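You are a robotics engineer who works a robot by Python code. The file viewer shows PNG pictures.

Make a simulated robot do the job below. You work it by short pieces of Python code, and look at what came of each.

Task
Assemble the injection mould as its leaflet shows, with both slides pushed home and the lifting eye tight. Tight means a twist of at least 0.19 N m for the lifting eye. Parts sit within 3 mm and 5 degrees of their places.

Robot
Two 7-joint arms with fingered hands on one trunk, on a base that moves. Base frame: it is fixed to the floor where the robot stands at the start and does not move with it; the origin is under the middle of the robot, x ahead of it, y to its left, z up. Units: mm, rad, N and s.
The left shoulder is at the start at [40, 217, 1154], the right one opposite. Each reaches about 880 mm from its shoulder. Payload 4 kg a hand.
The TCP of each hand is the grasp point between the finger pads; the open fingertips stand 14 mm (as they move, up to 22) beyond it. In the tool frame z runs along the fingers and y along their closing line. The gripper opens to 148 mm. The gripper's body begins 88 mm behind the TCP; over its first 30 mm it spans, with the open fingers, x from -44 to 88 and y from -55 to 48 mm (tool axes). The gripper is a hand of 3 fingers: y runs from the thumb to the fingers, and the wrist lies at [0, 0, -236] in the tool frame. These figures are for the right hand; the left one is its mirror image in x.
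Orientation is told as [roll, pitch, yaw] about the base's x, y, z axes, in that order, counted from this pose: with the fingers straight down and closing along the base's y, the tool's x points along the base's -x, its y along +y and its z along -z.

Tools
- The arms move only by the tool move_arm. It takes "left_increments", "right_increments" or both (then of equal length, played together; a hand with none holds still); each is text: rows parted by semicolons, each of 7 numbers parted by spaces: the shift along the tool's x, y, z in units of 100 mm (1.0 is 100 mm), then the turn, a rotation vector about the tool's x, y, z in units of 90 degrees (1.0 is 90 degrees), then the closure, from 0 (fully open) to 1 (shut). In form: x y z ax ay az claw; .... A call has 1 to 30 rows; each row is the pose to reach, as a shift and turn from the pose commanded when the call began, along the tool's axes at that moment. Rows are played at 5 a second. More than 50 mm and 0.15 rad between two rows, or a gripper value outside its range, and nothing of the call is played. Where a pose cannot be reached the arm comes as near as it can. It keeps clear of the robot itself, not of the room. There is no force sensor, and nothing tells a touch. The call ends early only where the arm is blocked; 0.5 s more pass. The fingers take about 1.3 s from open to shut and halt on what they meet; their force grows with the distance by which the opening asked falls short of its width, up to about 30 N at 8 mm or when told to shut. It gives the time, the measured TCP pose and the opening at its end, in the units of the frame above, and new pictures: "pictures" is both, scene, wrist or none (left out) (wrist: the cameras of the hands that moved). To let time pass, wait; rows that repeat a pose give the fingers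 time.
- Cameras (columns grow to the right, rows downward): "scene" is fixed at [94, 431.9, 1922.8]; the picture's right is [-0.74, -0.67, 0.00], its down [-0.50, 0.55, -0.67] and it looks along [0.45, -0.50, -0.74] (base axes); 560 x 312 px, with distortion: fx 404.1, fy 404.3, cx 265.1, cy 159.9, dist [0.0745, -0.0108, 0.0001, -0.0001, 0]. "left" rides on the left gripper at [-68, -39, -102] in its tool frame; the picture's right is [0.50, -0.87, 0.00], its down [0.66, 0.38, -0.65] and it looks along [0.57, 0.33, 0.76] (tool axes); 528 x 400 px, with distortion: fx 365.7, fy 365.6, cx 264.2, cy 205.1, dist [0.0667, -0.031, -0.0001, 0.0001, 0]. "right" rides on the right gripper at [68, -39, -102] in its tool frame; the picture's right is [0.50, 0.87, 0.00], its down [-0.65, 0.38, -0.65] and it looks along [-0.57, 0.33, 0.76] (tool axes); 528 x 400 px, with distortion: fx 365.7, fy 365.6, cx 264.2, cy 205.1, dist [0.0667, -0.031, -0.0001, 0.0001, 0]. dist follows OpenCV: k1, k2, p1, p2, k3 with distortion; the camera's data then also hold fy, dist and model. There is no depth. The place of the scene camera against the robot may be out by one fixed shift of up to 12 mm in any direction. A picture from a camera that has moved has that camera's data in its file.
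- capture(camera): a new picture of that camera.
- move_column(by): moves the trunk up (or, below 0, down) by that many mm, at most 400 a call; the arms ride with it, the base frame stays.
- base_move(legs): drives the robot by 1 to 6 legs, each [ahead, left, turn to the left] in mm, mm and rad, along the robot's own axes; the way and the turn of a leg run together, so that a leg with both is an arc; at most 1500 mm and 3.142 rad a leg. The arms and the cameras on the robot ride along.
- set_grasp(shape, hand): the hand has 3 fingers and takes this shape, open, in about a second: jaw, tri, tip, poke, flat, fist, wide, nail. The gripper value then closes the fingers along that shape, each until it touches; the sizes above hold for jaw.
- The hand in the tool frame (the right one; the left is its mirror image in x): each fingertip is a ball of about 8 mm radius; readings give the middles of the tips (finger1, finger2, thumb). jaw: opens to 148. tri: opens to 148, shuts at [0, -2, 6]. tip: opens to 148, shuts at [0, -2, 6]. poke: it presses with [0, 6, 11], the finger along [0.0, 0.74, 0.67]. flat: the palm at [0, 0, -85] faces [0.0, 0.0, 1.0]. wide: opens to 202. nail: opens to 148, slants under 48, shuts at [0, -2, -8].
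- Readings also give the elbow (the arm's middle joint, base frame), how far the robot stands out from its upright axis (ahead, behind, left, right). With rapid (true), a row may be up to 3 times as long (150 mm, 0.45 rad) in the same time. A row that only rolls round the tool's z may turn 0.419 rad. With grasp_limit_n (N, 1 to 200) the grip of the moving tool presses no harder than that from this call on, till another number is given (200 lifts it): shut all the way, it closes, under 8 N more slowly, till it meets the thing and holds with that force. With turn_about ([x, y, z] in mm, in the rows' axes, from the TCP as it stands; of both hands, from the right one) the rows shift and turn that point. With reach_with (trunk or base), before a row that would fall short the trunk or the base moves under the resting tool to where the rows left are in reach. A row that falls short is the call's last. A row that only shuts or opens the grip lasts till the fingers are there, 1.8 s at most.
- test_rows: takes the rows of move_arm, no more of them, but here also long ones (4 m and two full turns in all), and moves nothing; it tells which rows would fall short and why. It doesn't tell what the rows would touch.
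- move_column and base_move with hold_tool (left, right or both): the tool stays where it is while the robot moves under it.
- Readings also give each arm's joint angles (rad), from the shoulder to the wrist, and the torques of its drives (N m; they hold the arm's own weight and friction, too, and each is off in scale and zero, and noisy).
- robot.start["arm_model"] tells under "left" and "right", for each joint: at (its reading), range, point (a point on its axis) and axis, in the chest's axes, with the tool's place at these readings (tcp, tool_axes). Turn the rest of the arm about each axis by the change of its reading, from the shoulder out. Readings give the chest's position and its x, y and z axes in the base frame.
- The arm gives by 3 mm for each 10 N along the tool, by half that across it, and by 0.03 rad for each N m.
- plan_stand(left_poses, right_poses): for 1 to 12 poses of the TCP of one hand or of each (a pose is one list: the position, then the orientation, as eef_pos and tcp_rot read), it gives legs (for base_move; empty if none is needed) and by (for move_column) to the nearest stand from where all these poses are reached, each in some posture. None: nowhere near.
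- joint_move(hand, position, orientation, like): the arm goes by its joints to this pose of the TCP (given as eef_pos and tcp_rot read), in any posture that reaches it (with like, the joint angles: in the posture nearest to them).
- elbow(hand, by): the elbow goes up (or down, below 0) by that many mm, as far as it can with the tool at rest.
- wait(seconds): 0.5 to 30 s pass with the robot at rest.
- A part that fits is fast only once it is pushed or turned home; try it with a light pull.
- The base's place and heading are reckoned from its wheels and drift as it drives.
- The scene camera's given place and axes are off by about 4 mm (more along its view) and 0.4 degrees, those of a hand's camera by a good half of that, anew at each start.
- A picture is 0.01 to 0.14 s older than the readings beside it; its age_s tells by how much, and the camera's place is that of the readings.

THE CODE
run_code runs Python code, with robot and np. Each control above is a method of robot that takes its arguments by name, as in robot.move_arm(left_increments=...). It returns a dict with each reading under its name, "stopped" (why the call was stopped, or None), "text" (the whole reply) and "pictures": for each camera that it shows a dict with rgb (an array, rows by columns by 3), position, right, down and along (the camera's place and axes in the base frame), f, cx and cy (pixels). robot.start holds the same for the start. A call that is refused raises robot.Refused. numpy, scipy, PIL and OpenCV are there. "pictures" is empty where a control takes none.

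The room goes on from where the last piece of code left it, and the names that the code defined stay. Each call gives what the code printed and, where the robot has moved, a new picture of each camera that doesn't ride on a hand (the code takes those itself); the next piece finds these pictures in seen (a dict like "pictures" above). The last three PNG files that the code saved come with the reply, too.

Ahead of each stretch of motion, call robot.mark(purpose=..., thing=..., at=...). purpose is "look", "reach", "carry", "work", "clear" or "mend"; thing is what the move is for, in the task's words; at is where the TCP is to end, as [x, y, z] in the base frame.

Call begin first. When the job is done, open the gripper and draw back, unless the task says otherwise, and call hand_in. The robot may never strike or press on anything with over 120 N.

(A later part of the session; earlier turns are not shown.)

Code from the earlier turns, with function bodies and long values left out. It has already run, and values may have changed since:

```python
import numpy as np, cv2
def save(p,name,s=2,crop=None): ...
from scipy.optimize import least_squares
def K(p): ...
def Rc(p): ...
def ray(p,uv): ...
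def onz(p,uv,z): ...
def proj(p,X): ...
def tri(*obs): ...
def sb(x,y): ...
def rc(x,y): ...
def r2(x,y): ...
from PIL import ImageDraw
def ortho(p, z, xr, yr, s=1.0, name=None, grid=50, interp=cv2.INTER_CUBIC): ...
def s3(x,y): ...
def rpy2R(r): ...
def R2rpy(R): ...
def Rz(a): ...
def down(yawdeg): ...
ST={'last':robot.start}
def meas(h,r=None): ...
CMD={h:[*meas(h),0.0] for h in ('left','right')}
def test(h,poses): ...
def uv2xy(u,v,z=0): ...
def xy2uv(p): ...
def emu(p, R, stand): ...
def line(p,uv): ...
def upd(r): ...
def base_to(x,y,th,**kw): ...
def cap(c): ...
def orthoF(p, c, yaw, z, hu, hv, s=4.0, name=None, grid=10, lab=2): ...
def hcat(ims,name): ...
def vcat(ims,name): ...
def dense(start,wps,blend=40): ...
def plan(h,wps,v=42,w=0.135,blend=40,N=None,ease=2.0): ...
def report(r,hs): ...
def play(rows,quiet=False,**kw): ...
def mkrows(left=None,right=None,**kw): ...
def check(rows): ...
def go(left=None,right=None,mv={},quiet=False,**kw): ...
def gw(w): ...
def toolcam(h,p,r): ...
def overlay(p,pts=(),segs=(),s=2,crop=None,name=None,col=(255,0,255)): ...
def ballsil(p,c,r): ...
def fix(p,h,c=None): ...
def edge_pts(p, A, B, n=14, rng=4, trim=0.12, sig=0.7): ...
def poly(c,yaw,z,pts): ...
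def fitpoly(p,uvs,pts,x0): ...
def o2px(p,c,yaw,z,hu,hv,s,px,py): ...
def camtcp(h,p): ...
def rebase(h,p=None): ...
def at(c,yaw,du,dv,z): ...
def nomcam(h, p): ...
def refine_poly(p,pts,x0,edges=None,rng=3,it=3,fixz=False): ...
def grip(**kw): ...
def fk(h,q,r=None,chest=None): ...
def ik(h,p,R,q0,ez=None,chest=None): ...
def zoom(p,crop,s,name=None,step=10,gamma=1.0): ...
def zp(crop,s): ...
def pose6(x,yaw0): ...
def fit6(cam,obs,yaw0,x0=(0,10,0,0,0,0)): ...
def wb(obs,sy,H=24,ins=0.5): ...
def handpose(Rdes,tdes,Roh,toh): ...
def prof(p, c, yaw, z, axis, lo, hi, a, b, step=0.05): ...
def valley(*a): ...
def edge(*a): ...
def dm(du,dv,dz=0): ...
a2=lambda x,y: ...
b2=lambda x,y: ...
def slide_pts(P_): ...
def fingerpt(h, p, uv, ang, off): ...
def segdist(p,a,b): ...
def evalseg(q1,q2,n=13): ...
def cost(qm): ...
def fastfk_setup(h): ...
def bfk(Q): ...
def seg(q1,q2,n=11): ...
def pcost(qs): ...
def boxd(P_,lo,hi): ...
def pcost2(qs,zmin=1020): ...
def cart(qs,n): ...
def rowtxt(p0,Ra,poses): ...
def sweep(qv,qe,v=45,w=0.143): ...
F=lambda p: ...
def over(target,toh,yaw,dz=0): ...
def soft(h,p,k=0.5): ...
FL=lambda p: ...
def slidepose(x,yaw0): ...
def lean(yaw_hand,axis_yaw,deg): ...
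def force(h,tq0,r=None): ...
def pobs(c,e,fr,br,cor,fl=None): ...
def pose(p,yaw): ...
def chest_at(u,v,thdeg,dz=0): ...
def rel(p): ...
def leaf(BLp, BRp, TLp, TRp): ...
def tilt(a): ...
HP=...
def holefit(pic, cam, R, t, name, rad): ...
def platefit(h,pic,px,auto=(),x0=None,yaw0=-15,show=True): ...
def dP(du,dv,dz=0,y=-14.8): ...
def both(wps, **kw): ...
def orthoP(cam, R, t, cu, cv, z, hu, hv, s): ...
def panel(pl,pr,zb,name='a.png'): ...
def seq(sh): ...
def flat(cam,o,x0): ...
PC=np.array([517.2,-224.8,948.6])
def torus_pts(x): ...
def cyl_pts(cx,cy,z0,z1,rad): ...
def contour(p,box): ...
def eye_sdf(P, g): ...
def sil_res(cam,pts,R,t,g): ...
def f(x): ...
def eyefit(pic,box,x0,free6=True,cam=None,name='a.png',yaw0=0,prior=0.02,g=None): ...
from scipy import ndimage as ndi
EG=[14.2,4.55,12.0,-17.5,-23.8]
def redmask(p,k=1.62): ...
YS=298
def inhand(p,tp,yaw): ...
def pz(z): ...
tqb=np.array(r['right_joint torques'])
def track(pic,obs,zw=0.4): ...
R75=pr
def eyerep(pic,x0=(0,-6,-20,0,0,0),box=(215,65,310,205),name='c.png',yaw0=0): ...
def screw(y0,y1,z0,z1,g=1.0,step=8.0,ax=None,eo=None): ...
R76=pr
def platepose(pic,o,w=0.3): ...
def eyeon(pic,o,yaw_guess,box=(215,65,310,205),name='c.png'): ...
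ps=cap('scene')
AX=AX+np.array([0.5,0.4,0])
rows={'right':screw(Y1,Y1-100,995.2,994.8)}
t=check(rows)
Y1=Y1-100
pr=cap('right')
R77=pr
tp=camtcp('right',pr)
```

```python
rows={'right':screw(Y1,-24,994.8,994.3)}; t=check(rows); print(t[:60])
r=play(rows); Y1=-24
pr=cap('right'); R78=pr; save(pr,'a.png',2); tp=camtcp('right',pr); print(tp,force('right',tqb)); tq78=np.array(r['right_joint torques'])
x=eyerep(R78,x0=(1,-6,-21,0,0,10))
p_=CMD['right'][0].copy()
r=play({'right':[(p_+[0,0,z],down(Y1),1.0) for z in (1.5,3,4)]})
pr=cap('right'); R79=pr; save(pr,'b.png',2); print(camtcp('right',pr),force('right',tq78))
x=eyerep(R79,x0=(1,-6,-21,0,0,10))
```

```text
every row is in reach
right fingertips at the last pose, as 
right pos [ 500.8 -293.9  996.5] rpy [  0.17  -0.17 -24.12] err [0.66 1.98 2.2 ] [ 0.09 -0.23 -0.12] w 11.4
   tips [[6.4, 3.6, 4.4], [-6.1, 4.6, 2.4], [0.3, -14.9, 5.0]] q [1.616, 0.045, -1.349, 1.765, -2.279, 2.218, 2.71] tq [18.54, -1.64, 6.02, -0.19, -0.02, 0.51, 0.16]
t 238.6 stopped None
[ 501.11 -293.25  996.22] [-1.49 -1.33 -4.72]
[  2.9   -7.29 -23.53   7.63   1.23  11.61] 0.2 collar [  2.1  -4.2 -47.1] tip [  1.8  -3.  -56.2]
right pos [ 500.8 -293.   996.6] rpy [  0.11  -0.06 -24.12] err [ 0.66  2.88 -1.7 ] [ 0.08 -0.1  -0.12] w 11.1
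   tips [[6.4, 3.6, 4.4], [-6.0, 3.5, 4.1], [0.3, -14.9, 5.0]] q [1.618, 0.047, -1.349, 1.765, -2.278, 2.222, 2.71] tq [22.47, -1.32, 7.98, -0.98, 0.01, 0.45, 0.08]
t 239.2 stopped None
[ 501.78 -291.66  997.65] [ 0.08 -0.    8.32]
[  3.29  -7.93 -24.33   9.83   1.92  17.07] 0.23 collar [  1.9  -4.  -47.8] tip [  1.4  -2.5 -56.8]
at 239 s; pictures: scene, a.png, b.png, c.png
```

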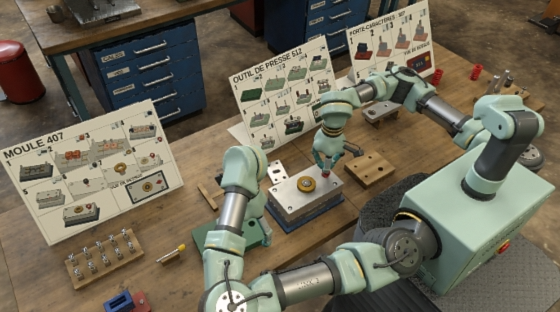

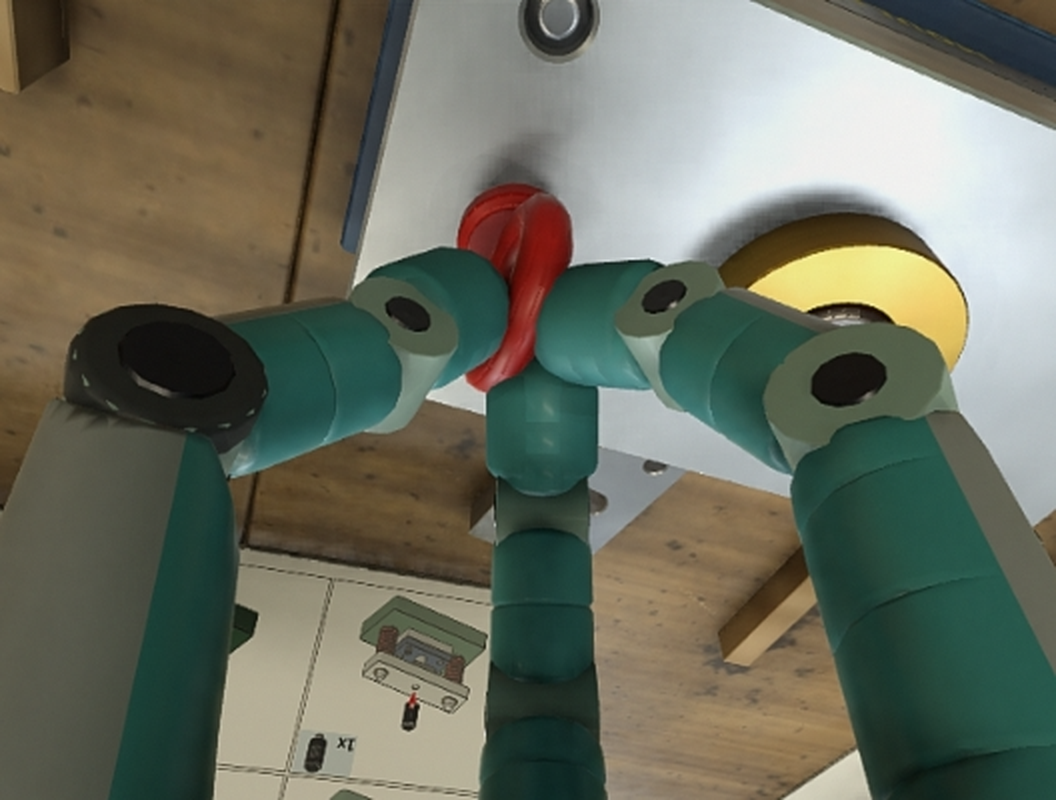

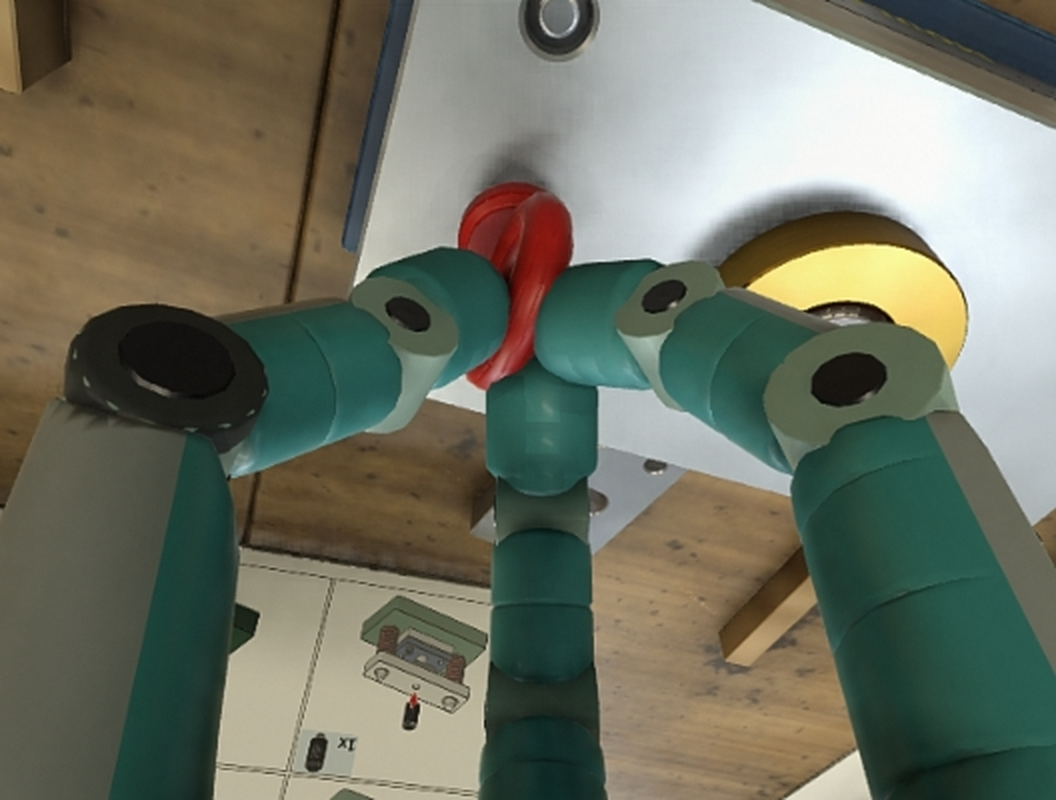

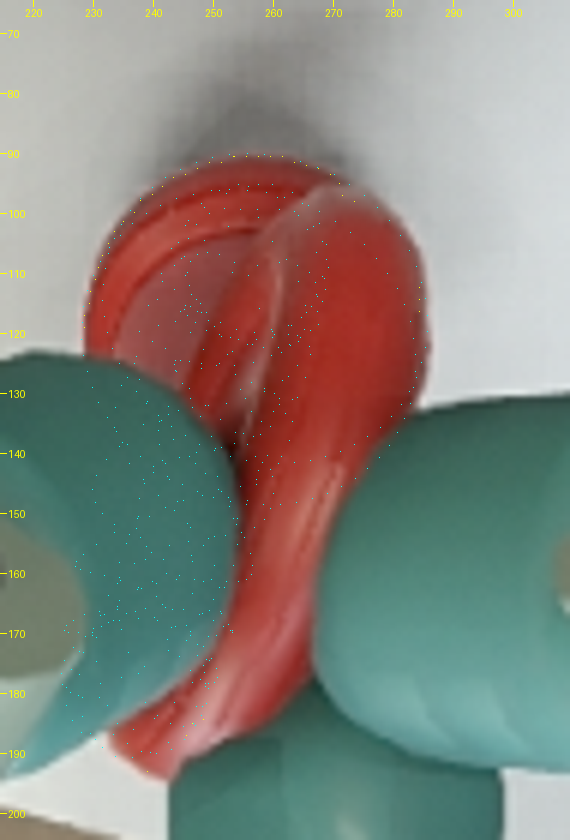

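```python
AX=AX+np.array([0.2,0.4,0])
def roll(y0,y1,z,g,step=23.0,ax=None):
    ax=AX if ax is None else ax
    n=int(np.ceil(abs(y1-y0)/step))+1; w=np.ones(n); w[0]=w[-1]=0.5; f=np.cumsum(w)/w.sum()
    return [(np.array([ax[0],ax[1],z]),down(y0+a*(y1-y0)),g) for a in f]
Zg=994.6
r=play({'right':[(p_+[0,0,2],down(Y1),gw(44)),(np.array([AX[0],AX[1],Zg]),down(Y1),gw(46))]},quiet=True)
print(r['right_fingertips'])
rows={'right':roll(Y1,283,Zg,gw(46))}; t=check(rows); print(t[:200])
if 'every row is in reach' in t:
    r=play(rows); Y1=283; tqf=np.array(r['right_joint torques'])
    pr=cap('right'); R80=pr; save(pr,'a.png',2); tp=camtcp('right',pr); print(tp)
```

```text
[[25.1, 13.3, 5.1], [-23.3, 14.4, 4.9], [-0.1, -29.2, 5.5]]
every row is in reach
right fingertips at the last pose, as now bent (base frame): [[507.0, -272.0, 990.0], [518.0, -320.0, 990.0], [470.0, -306.0, 989.0]]
right pos [ 499.6 -300.3  995.6] rpy [  0.29  -0.11 -76.83] err [0.83 0.17 1.  ] [-0.05 -0.3   0.17] w 47.4
   tips [[27.1, 14.9, 6.5], [-26.6, 16.7, 6.2], [0.1, -30.7, 5.6]] q [1.951, 0.068, -1.742, 1.78, -1.716, 1.625, -2.436] tq [20.66, 0.32, 7.44, -2.51, -0.13, 0.04, 0.04]
t 243.8 stopped None
[ 498.94 -299.24  994.93]
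at 244 s; pictures: scene, a.png
```

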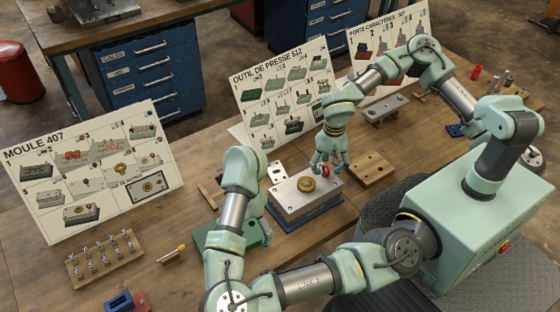

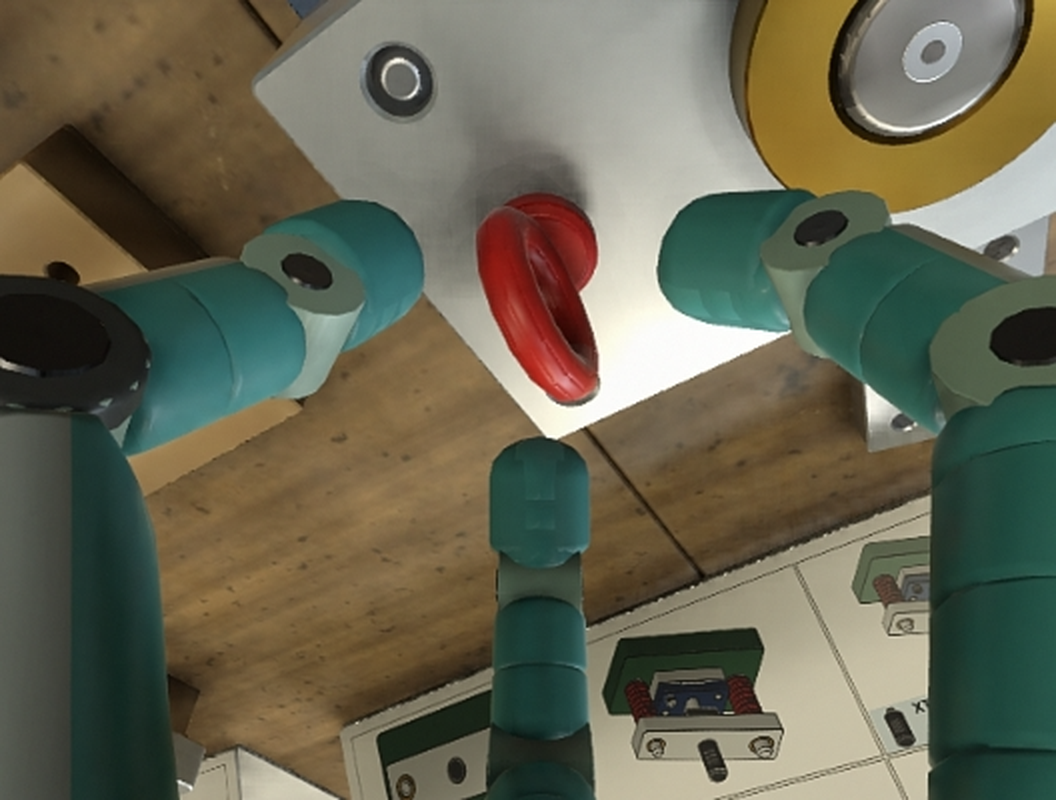

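```python
def redmask(p,k=1.75):
    a=np.asarray(p['rgb']).astype(float); m=(a[...,0]>k*a[...,1])&(a[...,0]>k*a[...,2])&(a[...,0]>25)
    # soft edge: half way between the eye's red and the ground
    e=a[...,0]-0.5*(a[...,1]+a[...,2]); 
    m2=(e>0.28*a[...,0])&(a[...,1]<a[...,2]*1.25+5)&ndi.binary_dilation(m,np.ones((7,7)))
    return ndi.binary_fill_holes(ndi.binary_closing(m|m2,np.ones((3,3))))
o80={'B':(933,52),'FR':(399,82),'cFR':(253,92),'cBR':(556,440)}
eyeon(R80,o80,-17,box=(220,80,320,215))
x=eyerep(R80,x0=(0,0,-19,0,0,0),box=(220,80,320,215),yaw0=60,name='b.png')
```

```text
plate [ 516.8 -226.   948.8  -14.1] 1.45 hole-TCP [ -0.2   1.4 -46.1] | gap, yaw [  4.4 -17.8] 0.38 | free [  4.3 -17.9  -0.3  -0.3] 0.18
[ -1.89  -0.88 -16.61  -0.21  -1.12  -1.36] 0.14 collar [ -1.4  -1.  -40.4] tip [ -1.2  -1.  -49.6]
at 244 s; pictures: c.png, b.png
```

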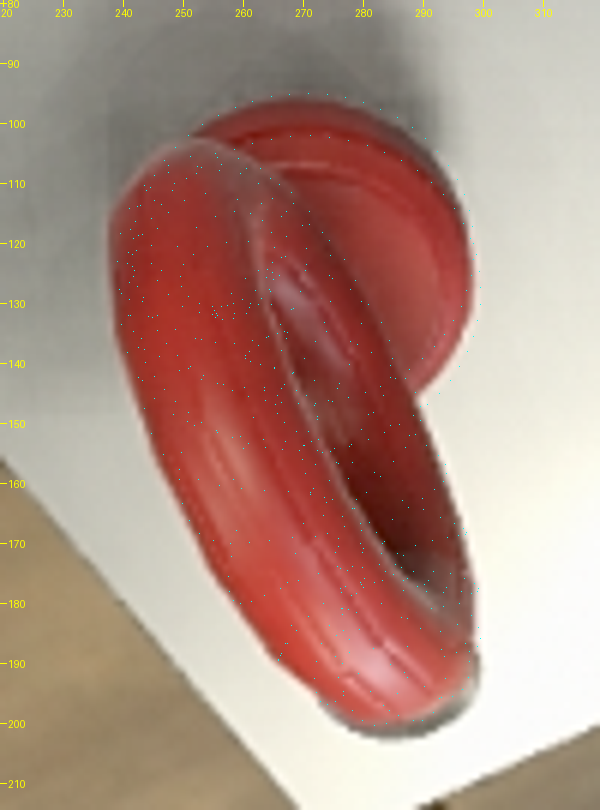

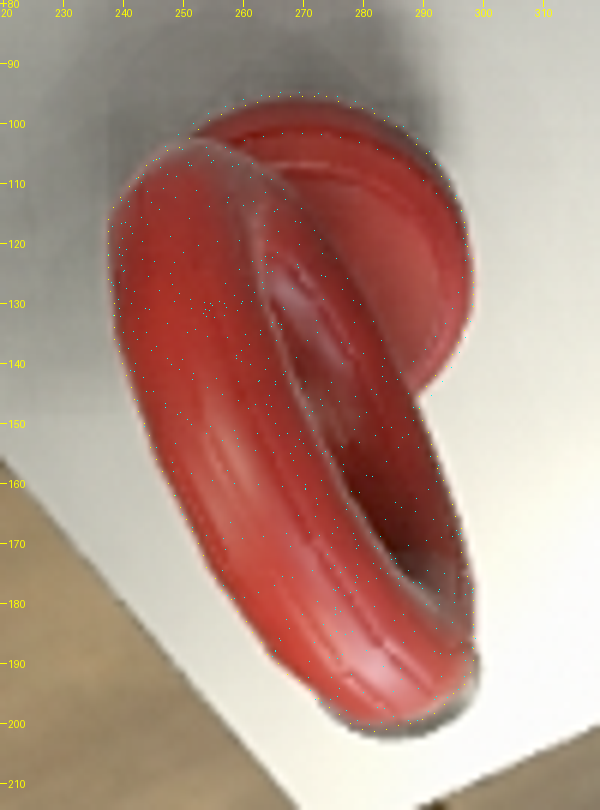

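```python
def here(y,z,g): return (np.array([AX[0],AX[1],z]),down(y),g)
r=play({'right':[here(283,Zg,1.0)]*2},grasp_limit_n=15)
pr=cap('right'); R81=pr; save(pr,'b.png',2); print(force('right',tqf))
rows={'right':roll(283,-24,Zg,1.0,step=14)}
r=play(rows); Y1=-24
pr=cap('right'); R82=pr; save(pr,'a.png',2); tp=camtcp('right',pr); print(tp,force('right',tq78))
```

```text
right pos [ 499.7 -300.2  995.3] rpy [  0.23   0.   -76.95] err [0.93 0.27 0.7 ] [ 0.05 -0.22  0.05] w 15.7
   tips [[9.3, 5.6, 5.0], [-12.5, 5.8, 4.6], [0.1, -16.3, 4.6]] q [1.951, 0.068, -1.742, 1.78, -1.717, 1.625, -2.435] tq [20.27, 0.1, 8.08, -2.36, -0.07, -0.12, 0.07]
t 246.1 stopped None
[-0.16  1.15  0.21]
right pos [ 499.7 -300.9  993.4] rpy [  0.    -0.11 -24.24] err [ 0.93 -0.43 -1.2 ] [-0.05 -0.1  -0.24] w 14.6
   tips [[11.9, 5.1, 6.2], [-9.1, 2.7, 3.5], [-0.4, -14.3, 3.8]] q [1.627, 0.061, -1.365, 1.773, -2.257, 2.204, 2.719] tq [22.15, -3.63, 9.23, -0.92, 0.03, -0.24, 0.1]
t 251.3 stopped None
[ 501.71 -299.34  994.14] [0.25 5.16 8.9 ]
at 251 s; pictures: scene, b.png, a.png
```

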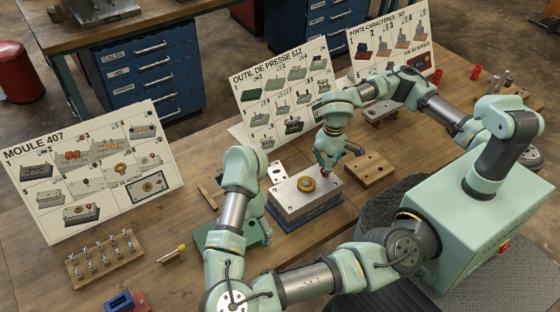

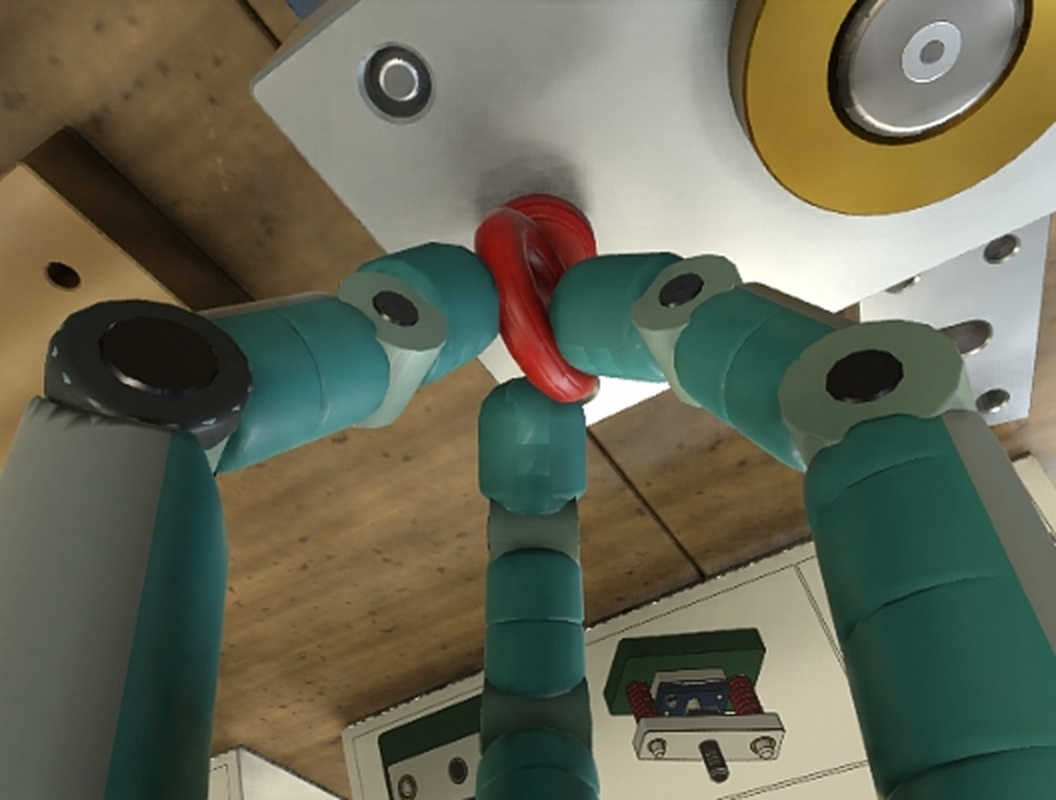

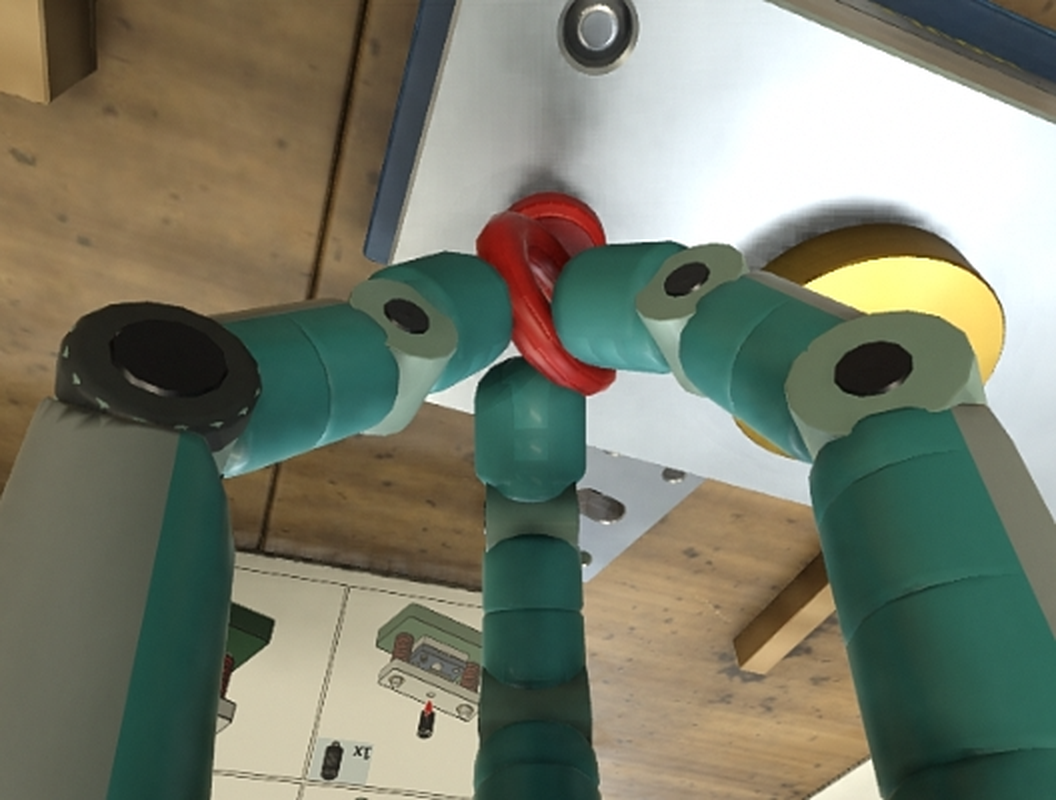

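```python
x,e=eyefit(R82,(220,80,320,215),[0,0,-19,0,0,10],free6=False,yaw0=60,name='b.png'); ey=Y1+60+x[5]; print(x,e,ey)
Y0=ey+240; Zg-=1.4
r=play({'right':[here(Y1,Zg,gw(46))]},quiet=True); print(r['right_fingertips'],r['right_joint torques'])
rows={'right':roll(Y1,Y0,Zg,gw(46))}; t=check(rows); print(t[:25])
if 'every row is in reach' in t:
    r=play(rows); Y1=Y0; tqf=np.array(r['right_joint torques'])
    pr=cap('right'); R83=pr; save(pr,'a.png',2); tp=camtcp('right',pr); print(tp)
```

```text
[ -5.1   -0.6  -10.45   0.    -0.     6.33] 0.11036238941941916 42.332285071895654
[[25.0, 13.0, 5.5], [-24.9, 13.9, 4.7], [-0.2, -32.3, 5.7]] [20.63, -1.12, 8.09, -0.63, -0.08, 0.03, 0.03]
every row is in reach
rig
right pos [ 499.3 -299.2  993.6] rpy [  0.11   0.   -77.46] err [0.53 1.27 0.4 ] [ 0.02 -0.11  0.2 ] w 45.4
   tips [[27.4, 14.6, 6.0], [-27.3, 15.5, 6.2], [-0.5, -31.3, 6.2]] q [1.962, 0.065, -1.758, 1.78, -1.695, 1.602, -2.423] tq [20.88, 0.46, 7.35, -2.65, -0.1, 0.09, 0.05]
t 255.9 stopped None
[ 499.66 -297.9   992.18]
at 256 s; pictures: scene, b.png, a.png
```

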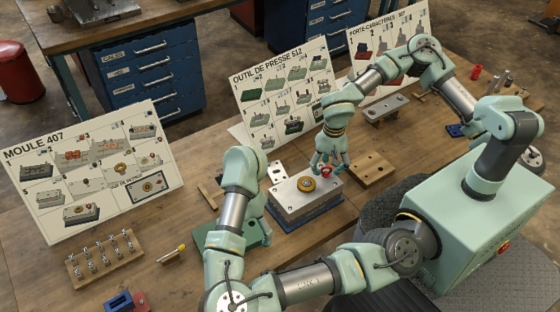

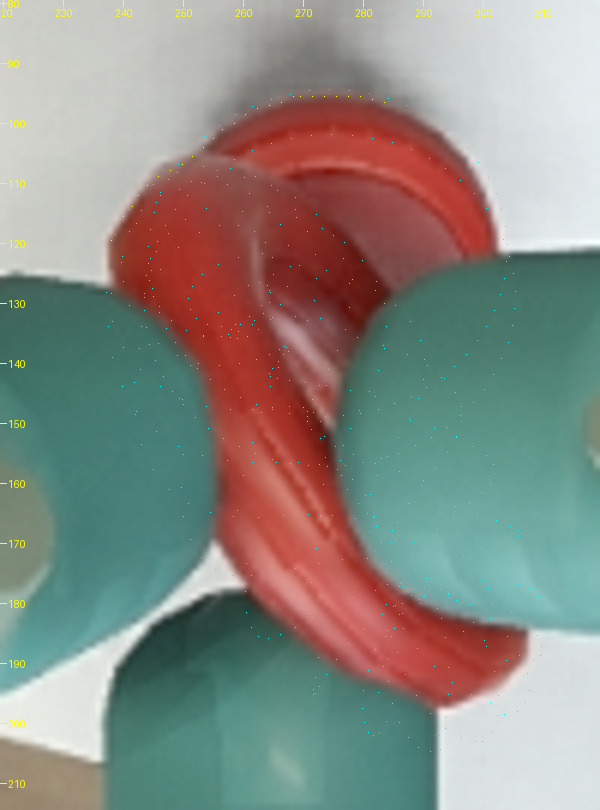

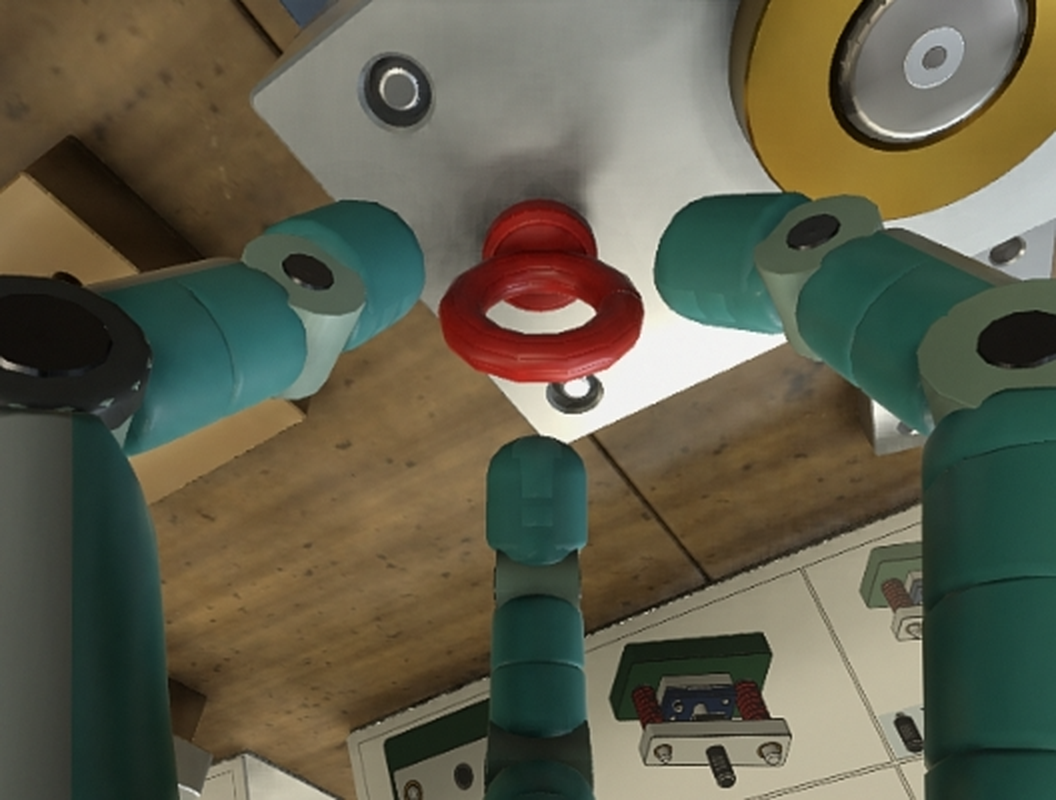

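```python
o83={'B':(934,58),'FR':(397,91),'cFR':(250,101),'cBR':(567,444),'BR':(575,393)}
def contour(p,box,ext=False):
    m=redmask(p); m2=np.zeros_like(m); m2[box[1]:box[3],box[0]:box[2]]=m[box[1]:box[3],box[0]:box[2]]
    a=np.asarray(p['rgb']).astype(float); teal=(a[...,1]>a[...,0]*1.12)
    teal=cv2.dilate(ndi.binary_opening(teal,np.ones((3,3))).astype(np.uint8),np.ones((7,7),np.uint8))>0
    big=cv2.resize(cv2.GaussianBlur(m2.astype(np.float32),(0,0),0.7),None,fx=4,fy=4,interpolation=cv2.INTER_CUBIC)>0.5
    cs,_=cv2.findContours(big.astype(np.uint8),cv2.RETR_EXTERNAL,cv2.CHAIN_APPROX_NONE)
    pts=np.vstack([c[::8,0,:] for c in cs if len(c)>60]); pts=(pts+.5)/4-.5
    i=np.round(pts).astype(int).clip([0,0],[527,399])
    return pts[(~teal[i[:,1],i[:,0]])&(pts[:,1]>2)&(pts[:,0]>2)&(pts[:,0]<525)]
eyeon(R83,o83,42,box=(210,85,335,205))
o83b=dict(o83); o83b.pop('BR'); eyeon(R83,o83b,42,box=(210,85,335,205))
eyeon(R80,o80,-17,box=(220,80,320,215),name='b.png')
zoom(R83,(225,60,320,170),9,'a.png',gamma=1.0)
```

```text
plate [ 518.  -225.6  947.8  -14.1] 5.11 hole-TCP [  0.3   0.5 -44.4] | gap, yaw [ 3.3 42.9] 0.41 | free [ 3.4 43.3 -0.4 -0.4] 0.17
plate [ 518.  -225.5  947.7  -14. ] 4.96 hole-TCP [  0.4   0.6 -44.5] | gap, yaw [ 3.4 42.8] 0.44 | free [ 3.5 43.3 -0.4 -0.4] 0.17
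plate [ 516.8 -226.   948.8  -14.1] 1.45 hole-TCP [  0.8   1.9 -45.9] | gap, yaw [  4.4 -17.8] 0.38 | free [  4.3 -17.9  -0.3  -0.3] 0.18
at 256 s; pictures: c.png, b.png, a.png
```

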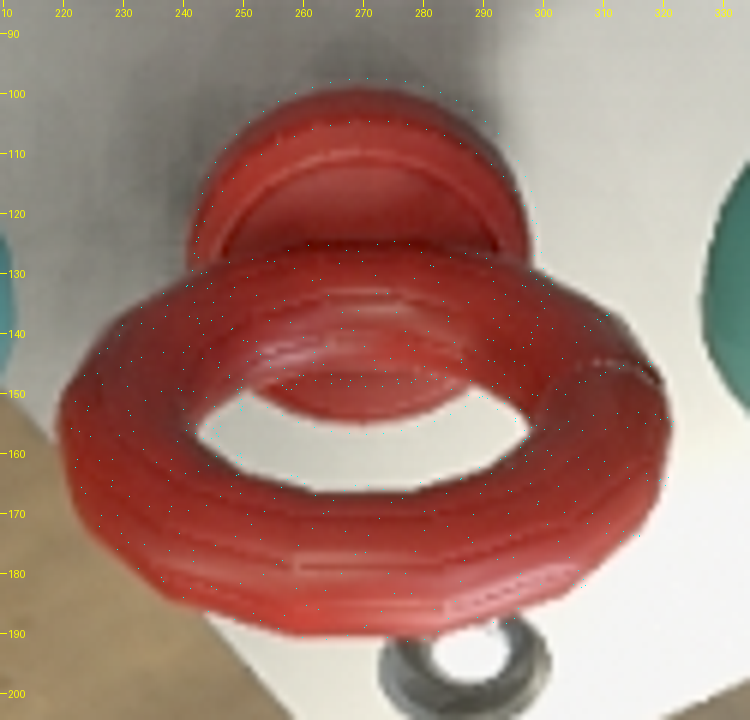

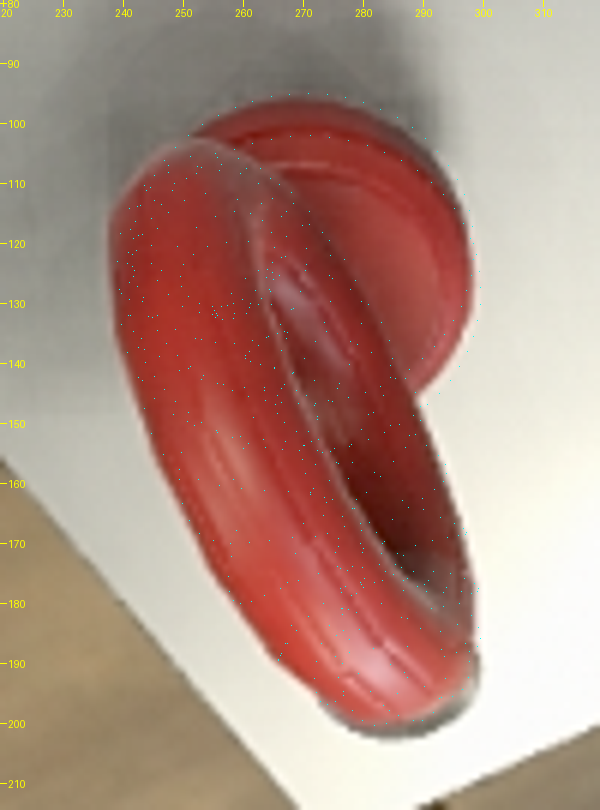

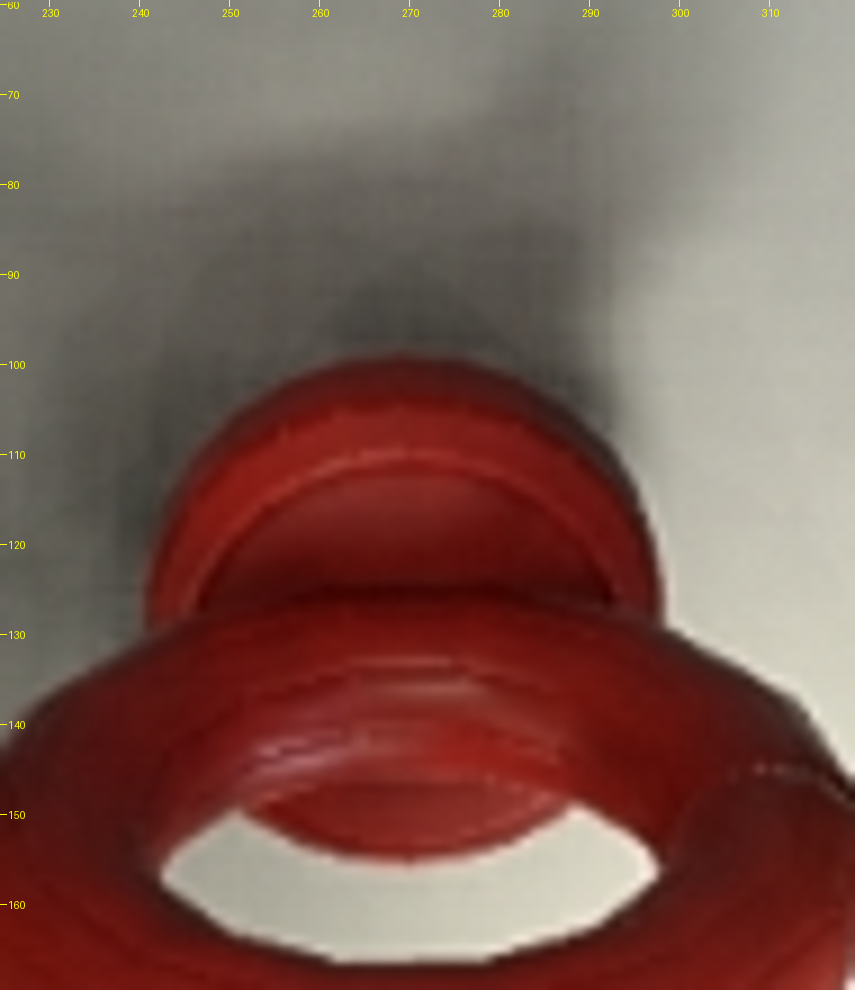

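```python
r=play({'right':[here(Y1,Zg,1.0)]*2},quiet=True); print(r['right_fingertips'],r['right_joint torques'])
pr=cap('right'); R84=pr; save(pr,'b.png',1)
r=play({'right':roll(Y1,-26,Zg,1.0,step=15)}); Y1=-26
pr=cap('right'); R85=pr; save(pr,'a.png',2); tp=camtcp('right',pr); print(tp,force('right',tq78))
x,e=eyefit(R85,(210,80,335,215),[0,0,-19,0,0,8],free6=False,yaw0=120,name='c.png'); ey=Y1+120+x[5]; print(x,e,ey)
```

```text
[[12.1, 2.8, 3.4], [-8.1, 5.1, 6.4], [-0.7, -15.1, 5.1]] [21.52, 0.8, 8.13, -3.83, -0.65, -0.39, 0.13]
right pos [ 496.9 -299.8  992.9] rpy [ -0.23   0.06 -25.95] err [-1.87  0.67 -0.3 ] [-0.18  0.15  0.05] w 15.4
   tips [[11.1, 3.1, 2.6], [-10.3, 3.4, 6.2], [-0.4, -12.8, 4.6]] q [1.614, 0.061, -1.363, 1.78, -2.265, 2.208, 2.752] tq [22.6, -1.4, 9.71, -2.33, -1.03, -0.77, 0.19]
t 263.0 stopped None
[ 497.55 -299.33  992.08] [4.9  3.7  9.82]
[  1.     2.28 -17.81  -0.     0.     3.23] 0.17792192582214483 97.23378220170423
at 263 s; pictures: scene, b.png, a.png, c.png
```

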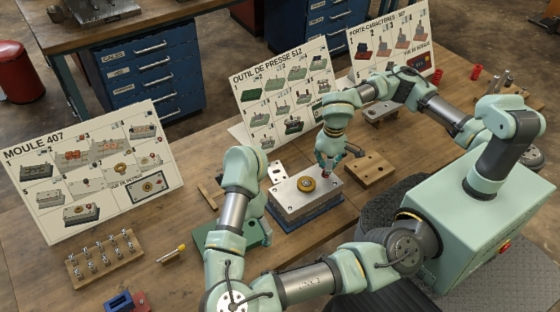

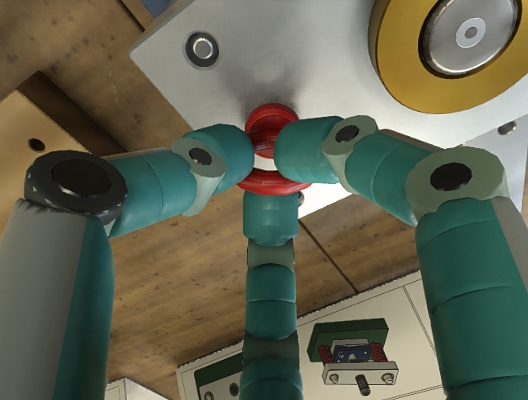

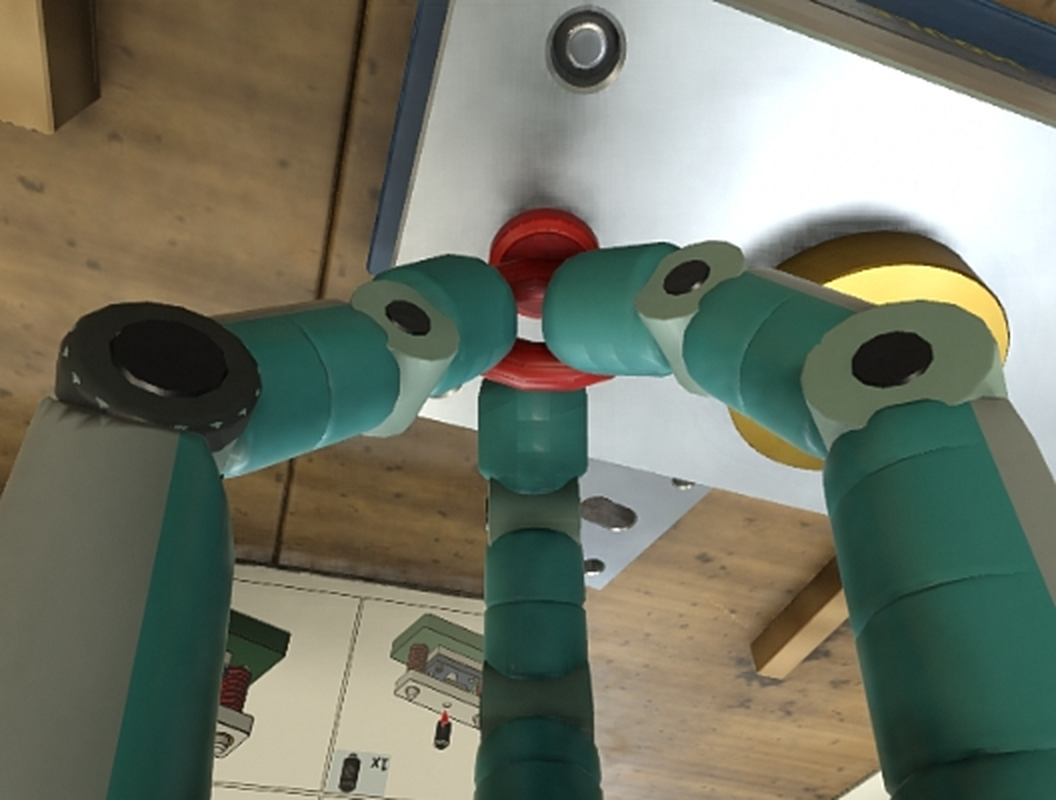

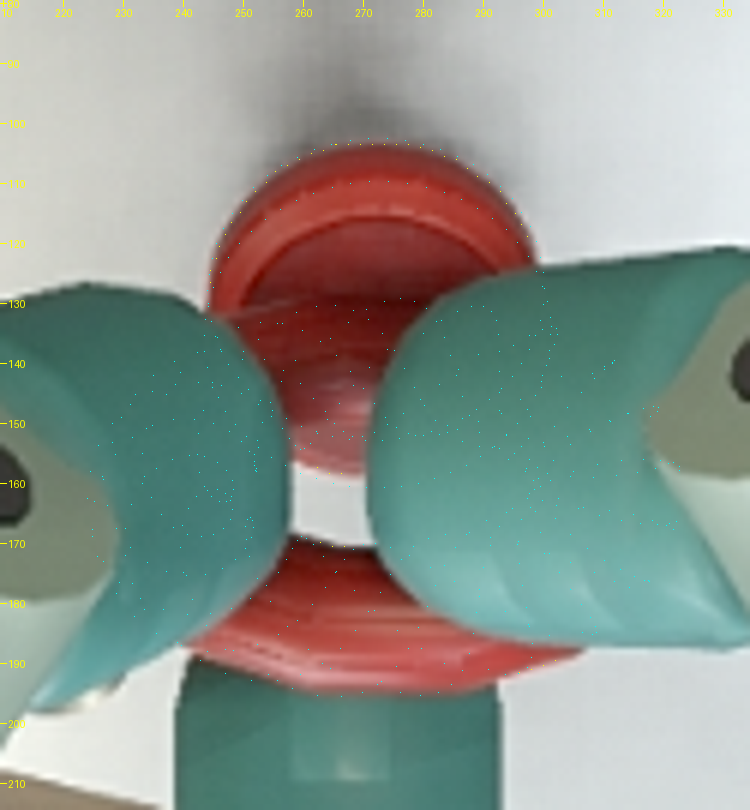

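```python
Y0=ey+182; Zg-=1.2
r=play({'right':[here(Y1,Zg,gw(46))]},quiet=True); print(r['right_fingertips'],r['right_joint torques'])
rows={'right':roll(Y1,Y0,Zg,gw(46))}; t=check(rows); print(t[:25])
if 'every row is in reach' in t:
    r=play(rows); Y1=Y0; tqf=np.array(r['right_joint torques'])
    pr=cap('right'); R86=pr; save(pr,'a.png',2); tp=camtcp('right',pr); print(tp)
```

```text
[[17.6, 7.0, 3.4], [-17.1, 9.0, 5.4], [-0.6, -21.9, 4.2]] [20.66, -1.65, 7.74, -0.93, -0.18, 0.01, 0.04]
every row is in reach
rig
right pos [ 498.6 -297.7  992.6] rpy [  0.29  -0.29 -80.67] err [-0.17  2.77  0.6 ] [-0.24 -0.33  0.09] w 45.8
   tips [[26.5, 16.4, 5.9], [-26.5, 15.3, 6.2], [-0.3, -31.3, 6.3]] q [1.957, 0.061, -1.756, 1.777, -1.703, 1.607, -2.365] tq [19.84, -0.48, 7.12, -2.75, -0.05, 0.13, 0.06]
t 267.7 stopped None
[ 500.12 -298.25  992.74]
at 268 s; pictures: scene, a.png
```

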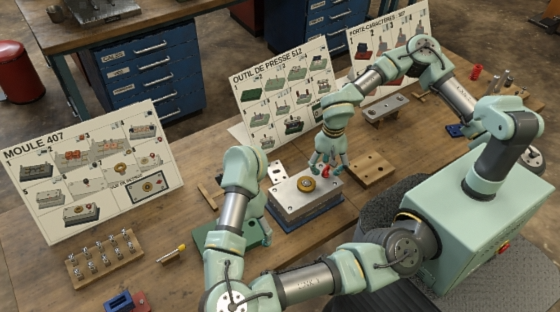

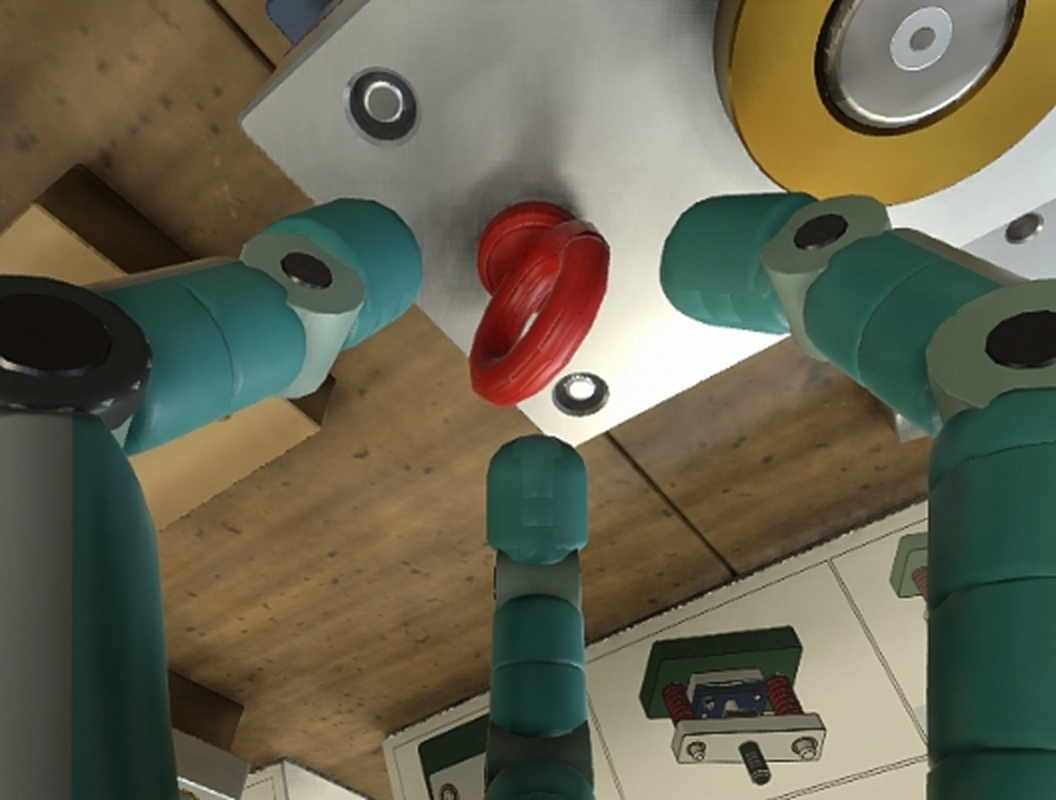

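```python
def platepose(pic,o,w=0.3):
    cam=F(pic); X=np.array([HP[k] for k in o],float); uv=np.array([r2(*v) for v in o.values()])
    s=least_squares(lambda x:np.r_[(proj(cam,X@Rz(np.radians(x[3])).T+x[:3])-uv).ravel(),w*(x[2]-948.6)],[*PC,-14.47]); return s.x,np.abs(s.fun).max()
o86={'B':(922,39),'FR':(382,105),'cFR':(241,124),'cBR':(576,445),'BR':(581,394)}
eyeon(R80,o80,-17,box=(220,80,320,215),name='b.png')
eyeon(R83,o83,42,box=(210,85,335,205))
eyeon(R86,o86,99,box=(220,85,320,215))
ps=cap('scene'); S5=ps; zoom(ps,(260,130,400,230),8,'b.png')
```

```text
plate [ 516.7 -226.   948.8  -14. ] 1.31 hole-TCP [  3.7   5.3 -46.3] | gap, yaw [  4.4 -17.8] 0.39 | free [  4.3 -17.9  -0.4  -0.3] 0.18
plate [ 517.8 -225.5  947.8  -13.9] 4.87 hole-TCP [  3.3   3.9 -44.9] | gap, yaw [ 3.3 42.8] 0.41 | free [ 3.4 43.3 -0.4 -0.4] 0.17
plate [ 517.8 -226.5  948.8  -13.8] 4.47 hole-TCP [ -0.1  -0.1 -43.9] | gap, yaw [ 2.  92.5] 0.56 | free [ 2.  92.8 -0.4 -0.6] 0.14
at 268 s; pictures: c.png, b.png
```

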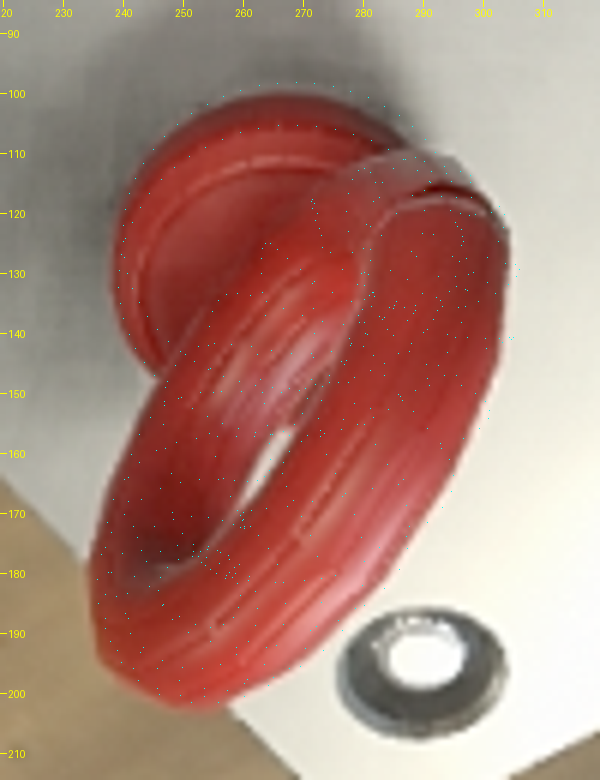

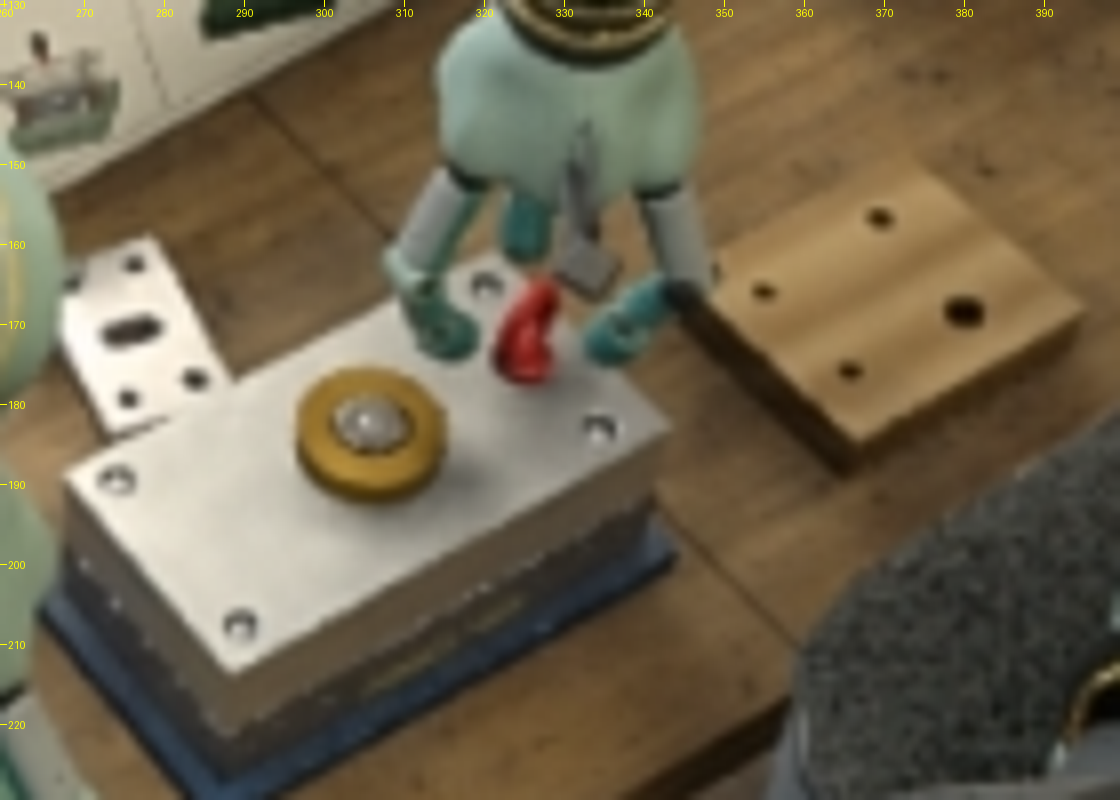

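```python
r=play({'right':[here(275,Zg,gw(40)),here(274,Zg,1.0),here(274,Zg,1.0)]},quiet=True); Y1=274; print(r['right_fingertips'],r['right_joint torques'])
def t7(n=6):
    v=[robot.capture(camera='right') for _ in range(n)]
    return [x.get('right_joint torques',[None]*7)[6] for x in v]
def turn_until(ends,thr=0.3,step=15):
    global Y1
    for y in ends:
        r=play({'right':roll(Y1,y,Zg,1.0,step=step)},quiet=True); Y1=y
        print(y,'yaw',round(np.degrees(r['right_tcp_rot'][2]),1),'tq',r['right_joint torques'][4:],'tips',r['right_fingertips'],r['right_grip_width'])
        if r['right_joint torques'][6]>thr or r['stopped']: return True
    return False
print(turn_until((174,104,39,-26)))
pr=cap('right'); R87=pr; save(pr,'a.png',2); print(t7())
x,e=eyefit(R87,(210,80,335,215),[0,0,-19,0,0,8],free6=False,yaw0=0,name='c.png'); ey=Y1+x[5]; print(x,e,ey)
```

```text
[[17.6, 10.2, 7.1], [-16.5, 10.0, 5.9], [0.2, -17.0, 6.8]] [20.4, 0.27, 7.44, -2.32, 0.05, 0.25, 0.02]
174 yaw 173.7 tq [-0.66, -0.86, 0.17] tips [[7.2, 7.9, 3.3], [-9.3, 8.3, 2.5], [-0.2, -11.4, 6.1]] 11.1
104 yaw 104.0 tq [-0.73, -0.03, 0.12] tips [[8.7, 7.0, 3.4], [-9.3, 8.3, 2.5], [-0.2, -11.4, 6.1]] 11.4
39 yaw 39.0 tq [-0.58, 0.6, 0.17] tips [[8.7, 7.0, 3.4], [-9.3, 8.3, 2.5], [-0.2, -11.4, 6.1]] 11.3
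-26 yaw -26.0 tq [0.39, 0.87, 0.18] tips [[8.7, 7.0, 3.4], [-9.3, 8.3, 2.5], [-0.2, -11.4, 6.1]] 11.2
False
[None, None, None, None, None, None]
[ -0.45  -1.75 -18.66   0.    -0.     5.73] 0.1728987171785684 -20.267472382418838
at 277 s; pictures: scene, a.png, c.png
```

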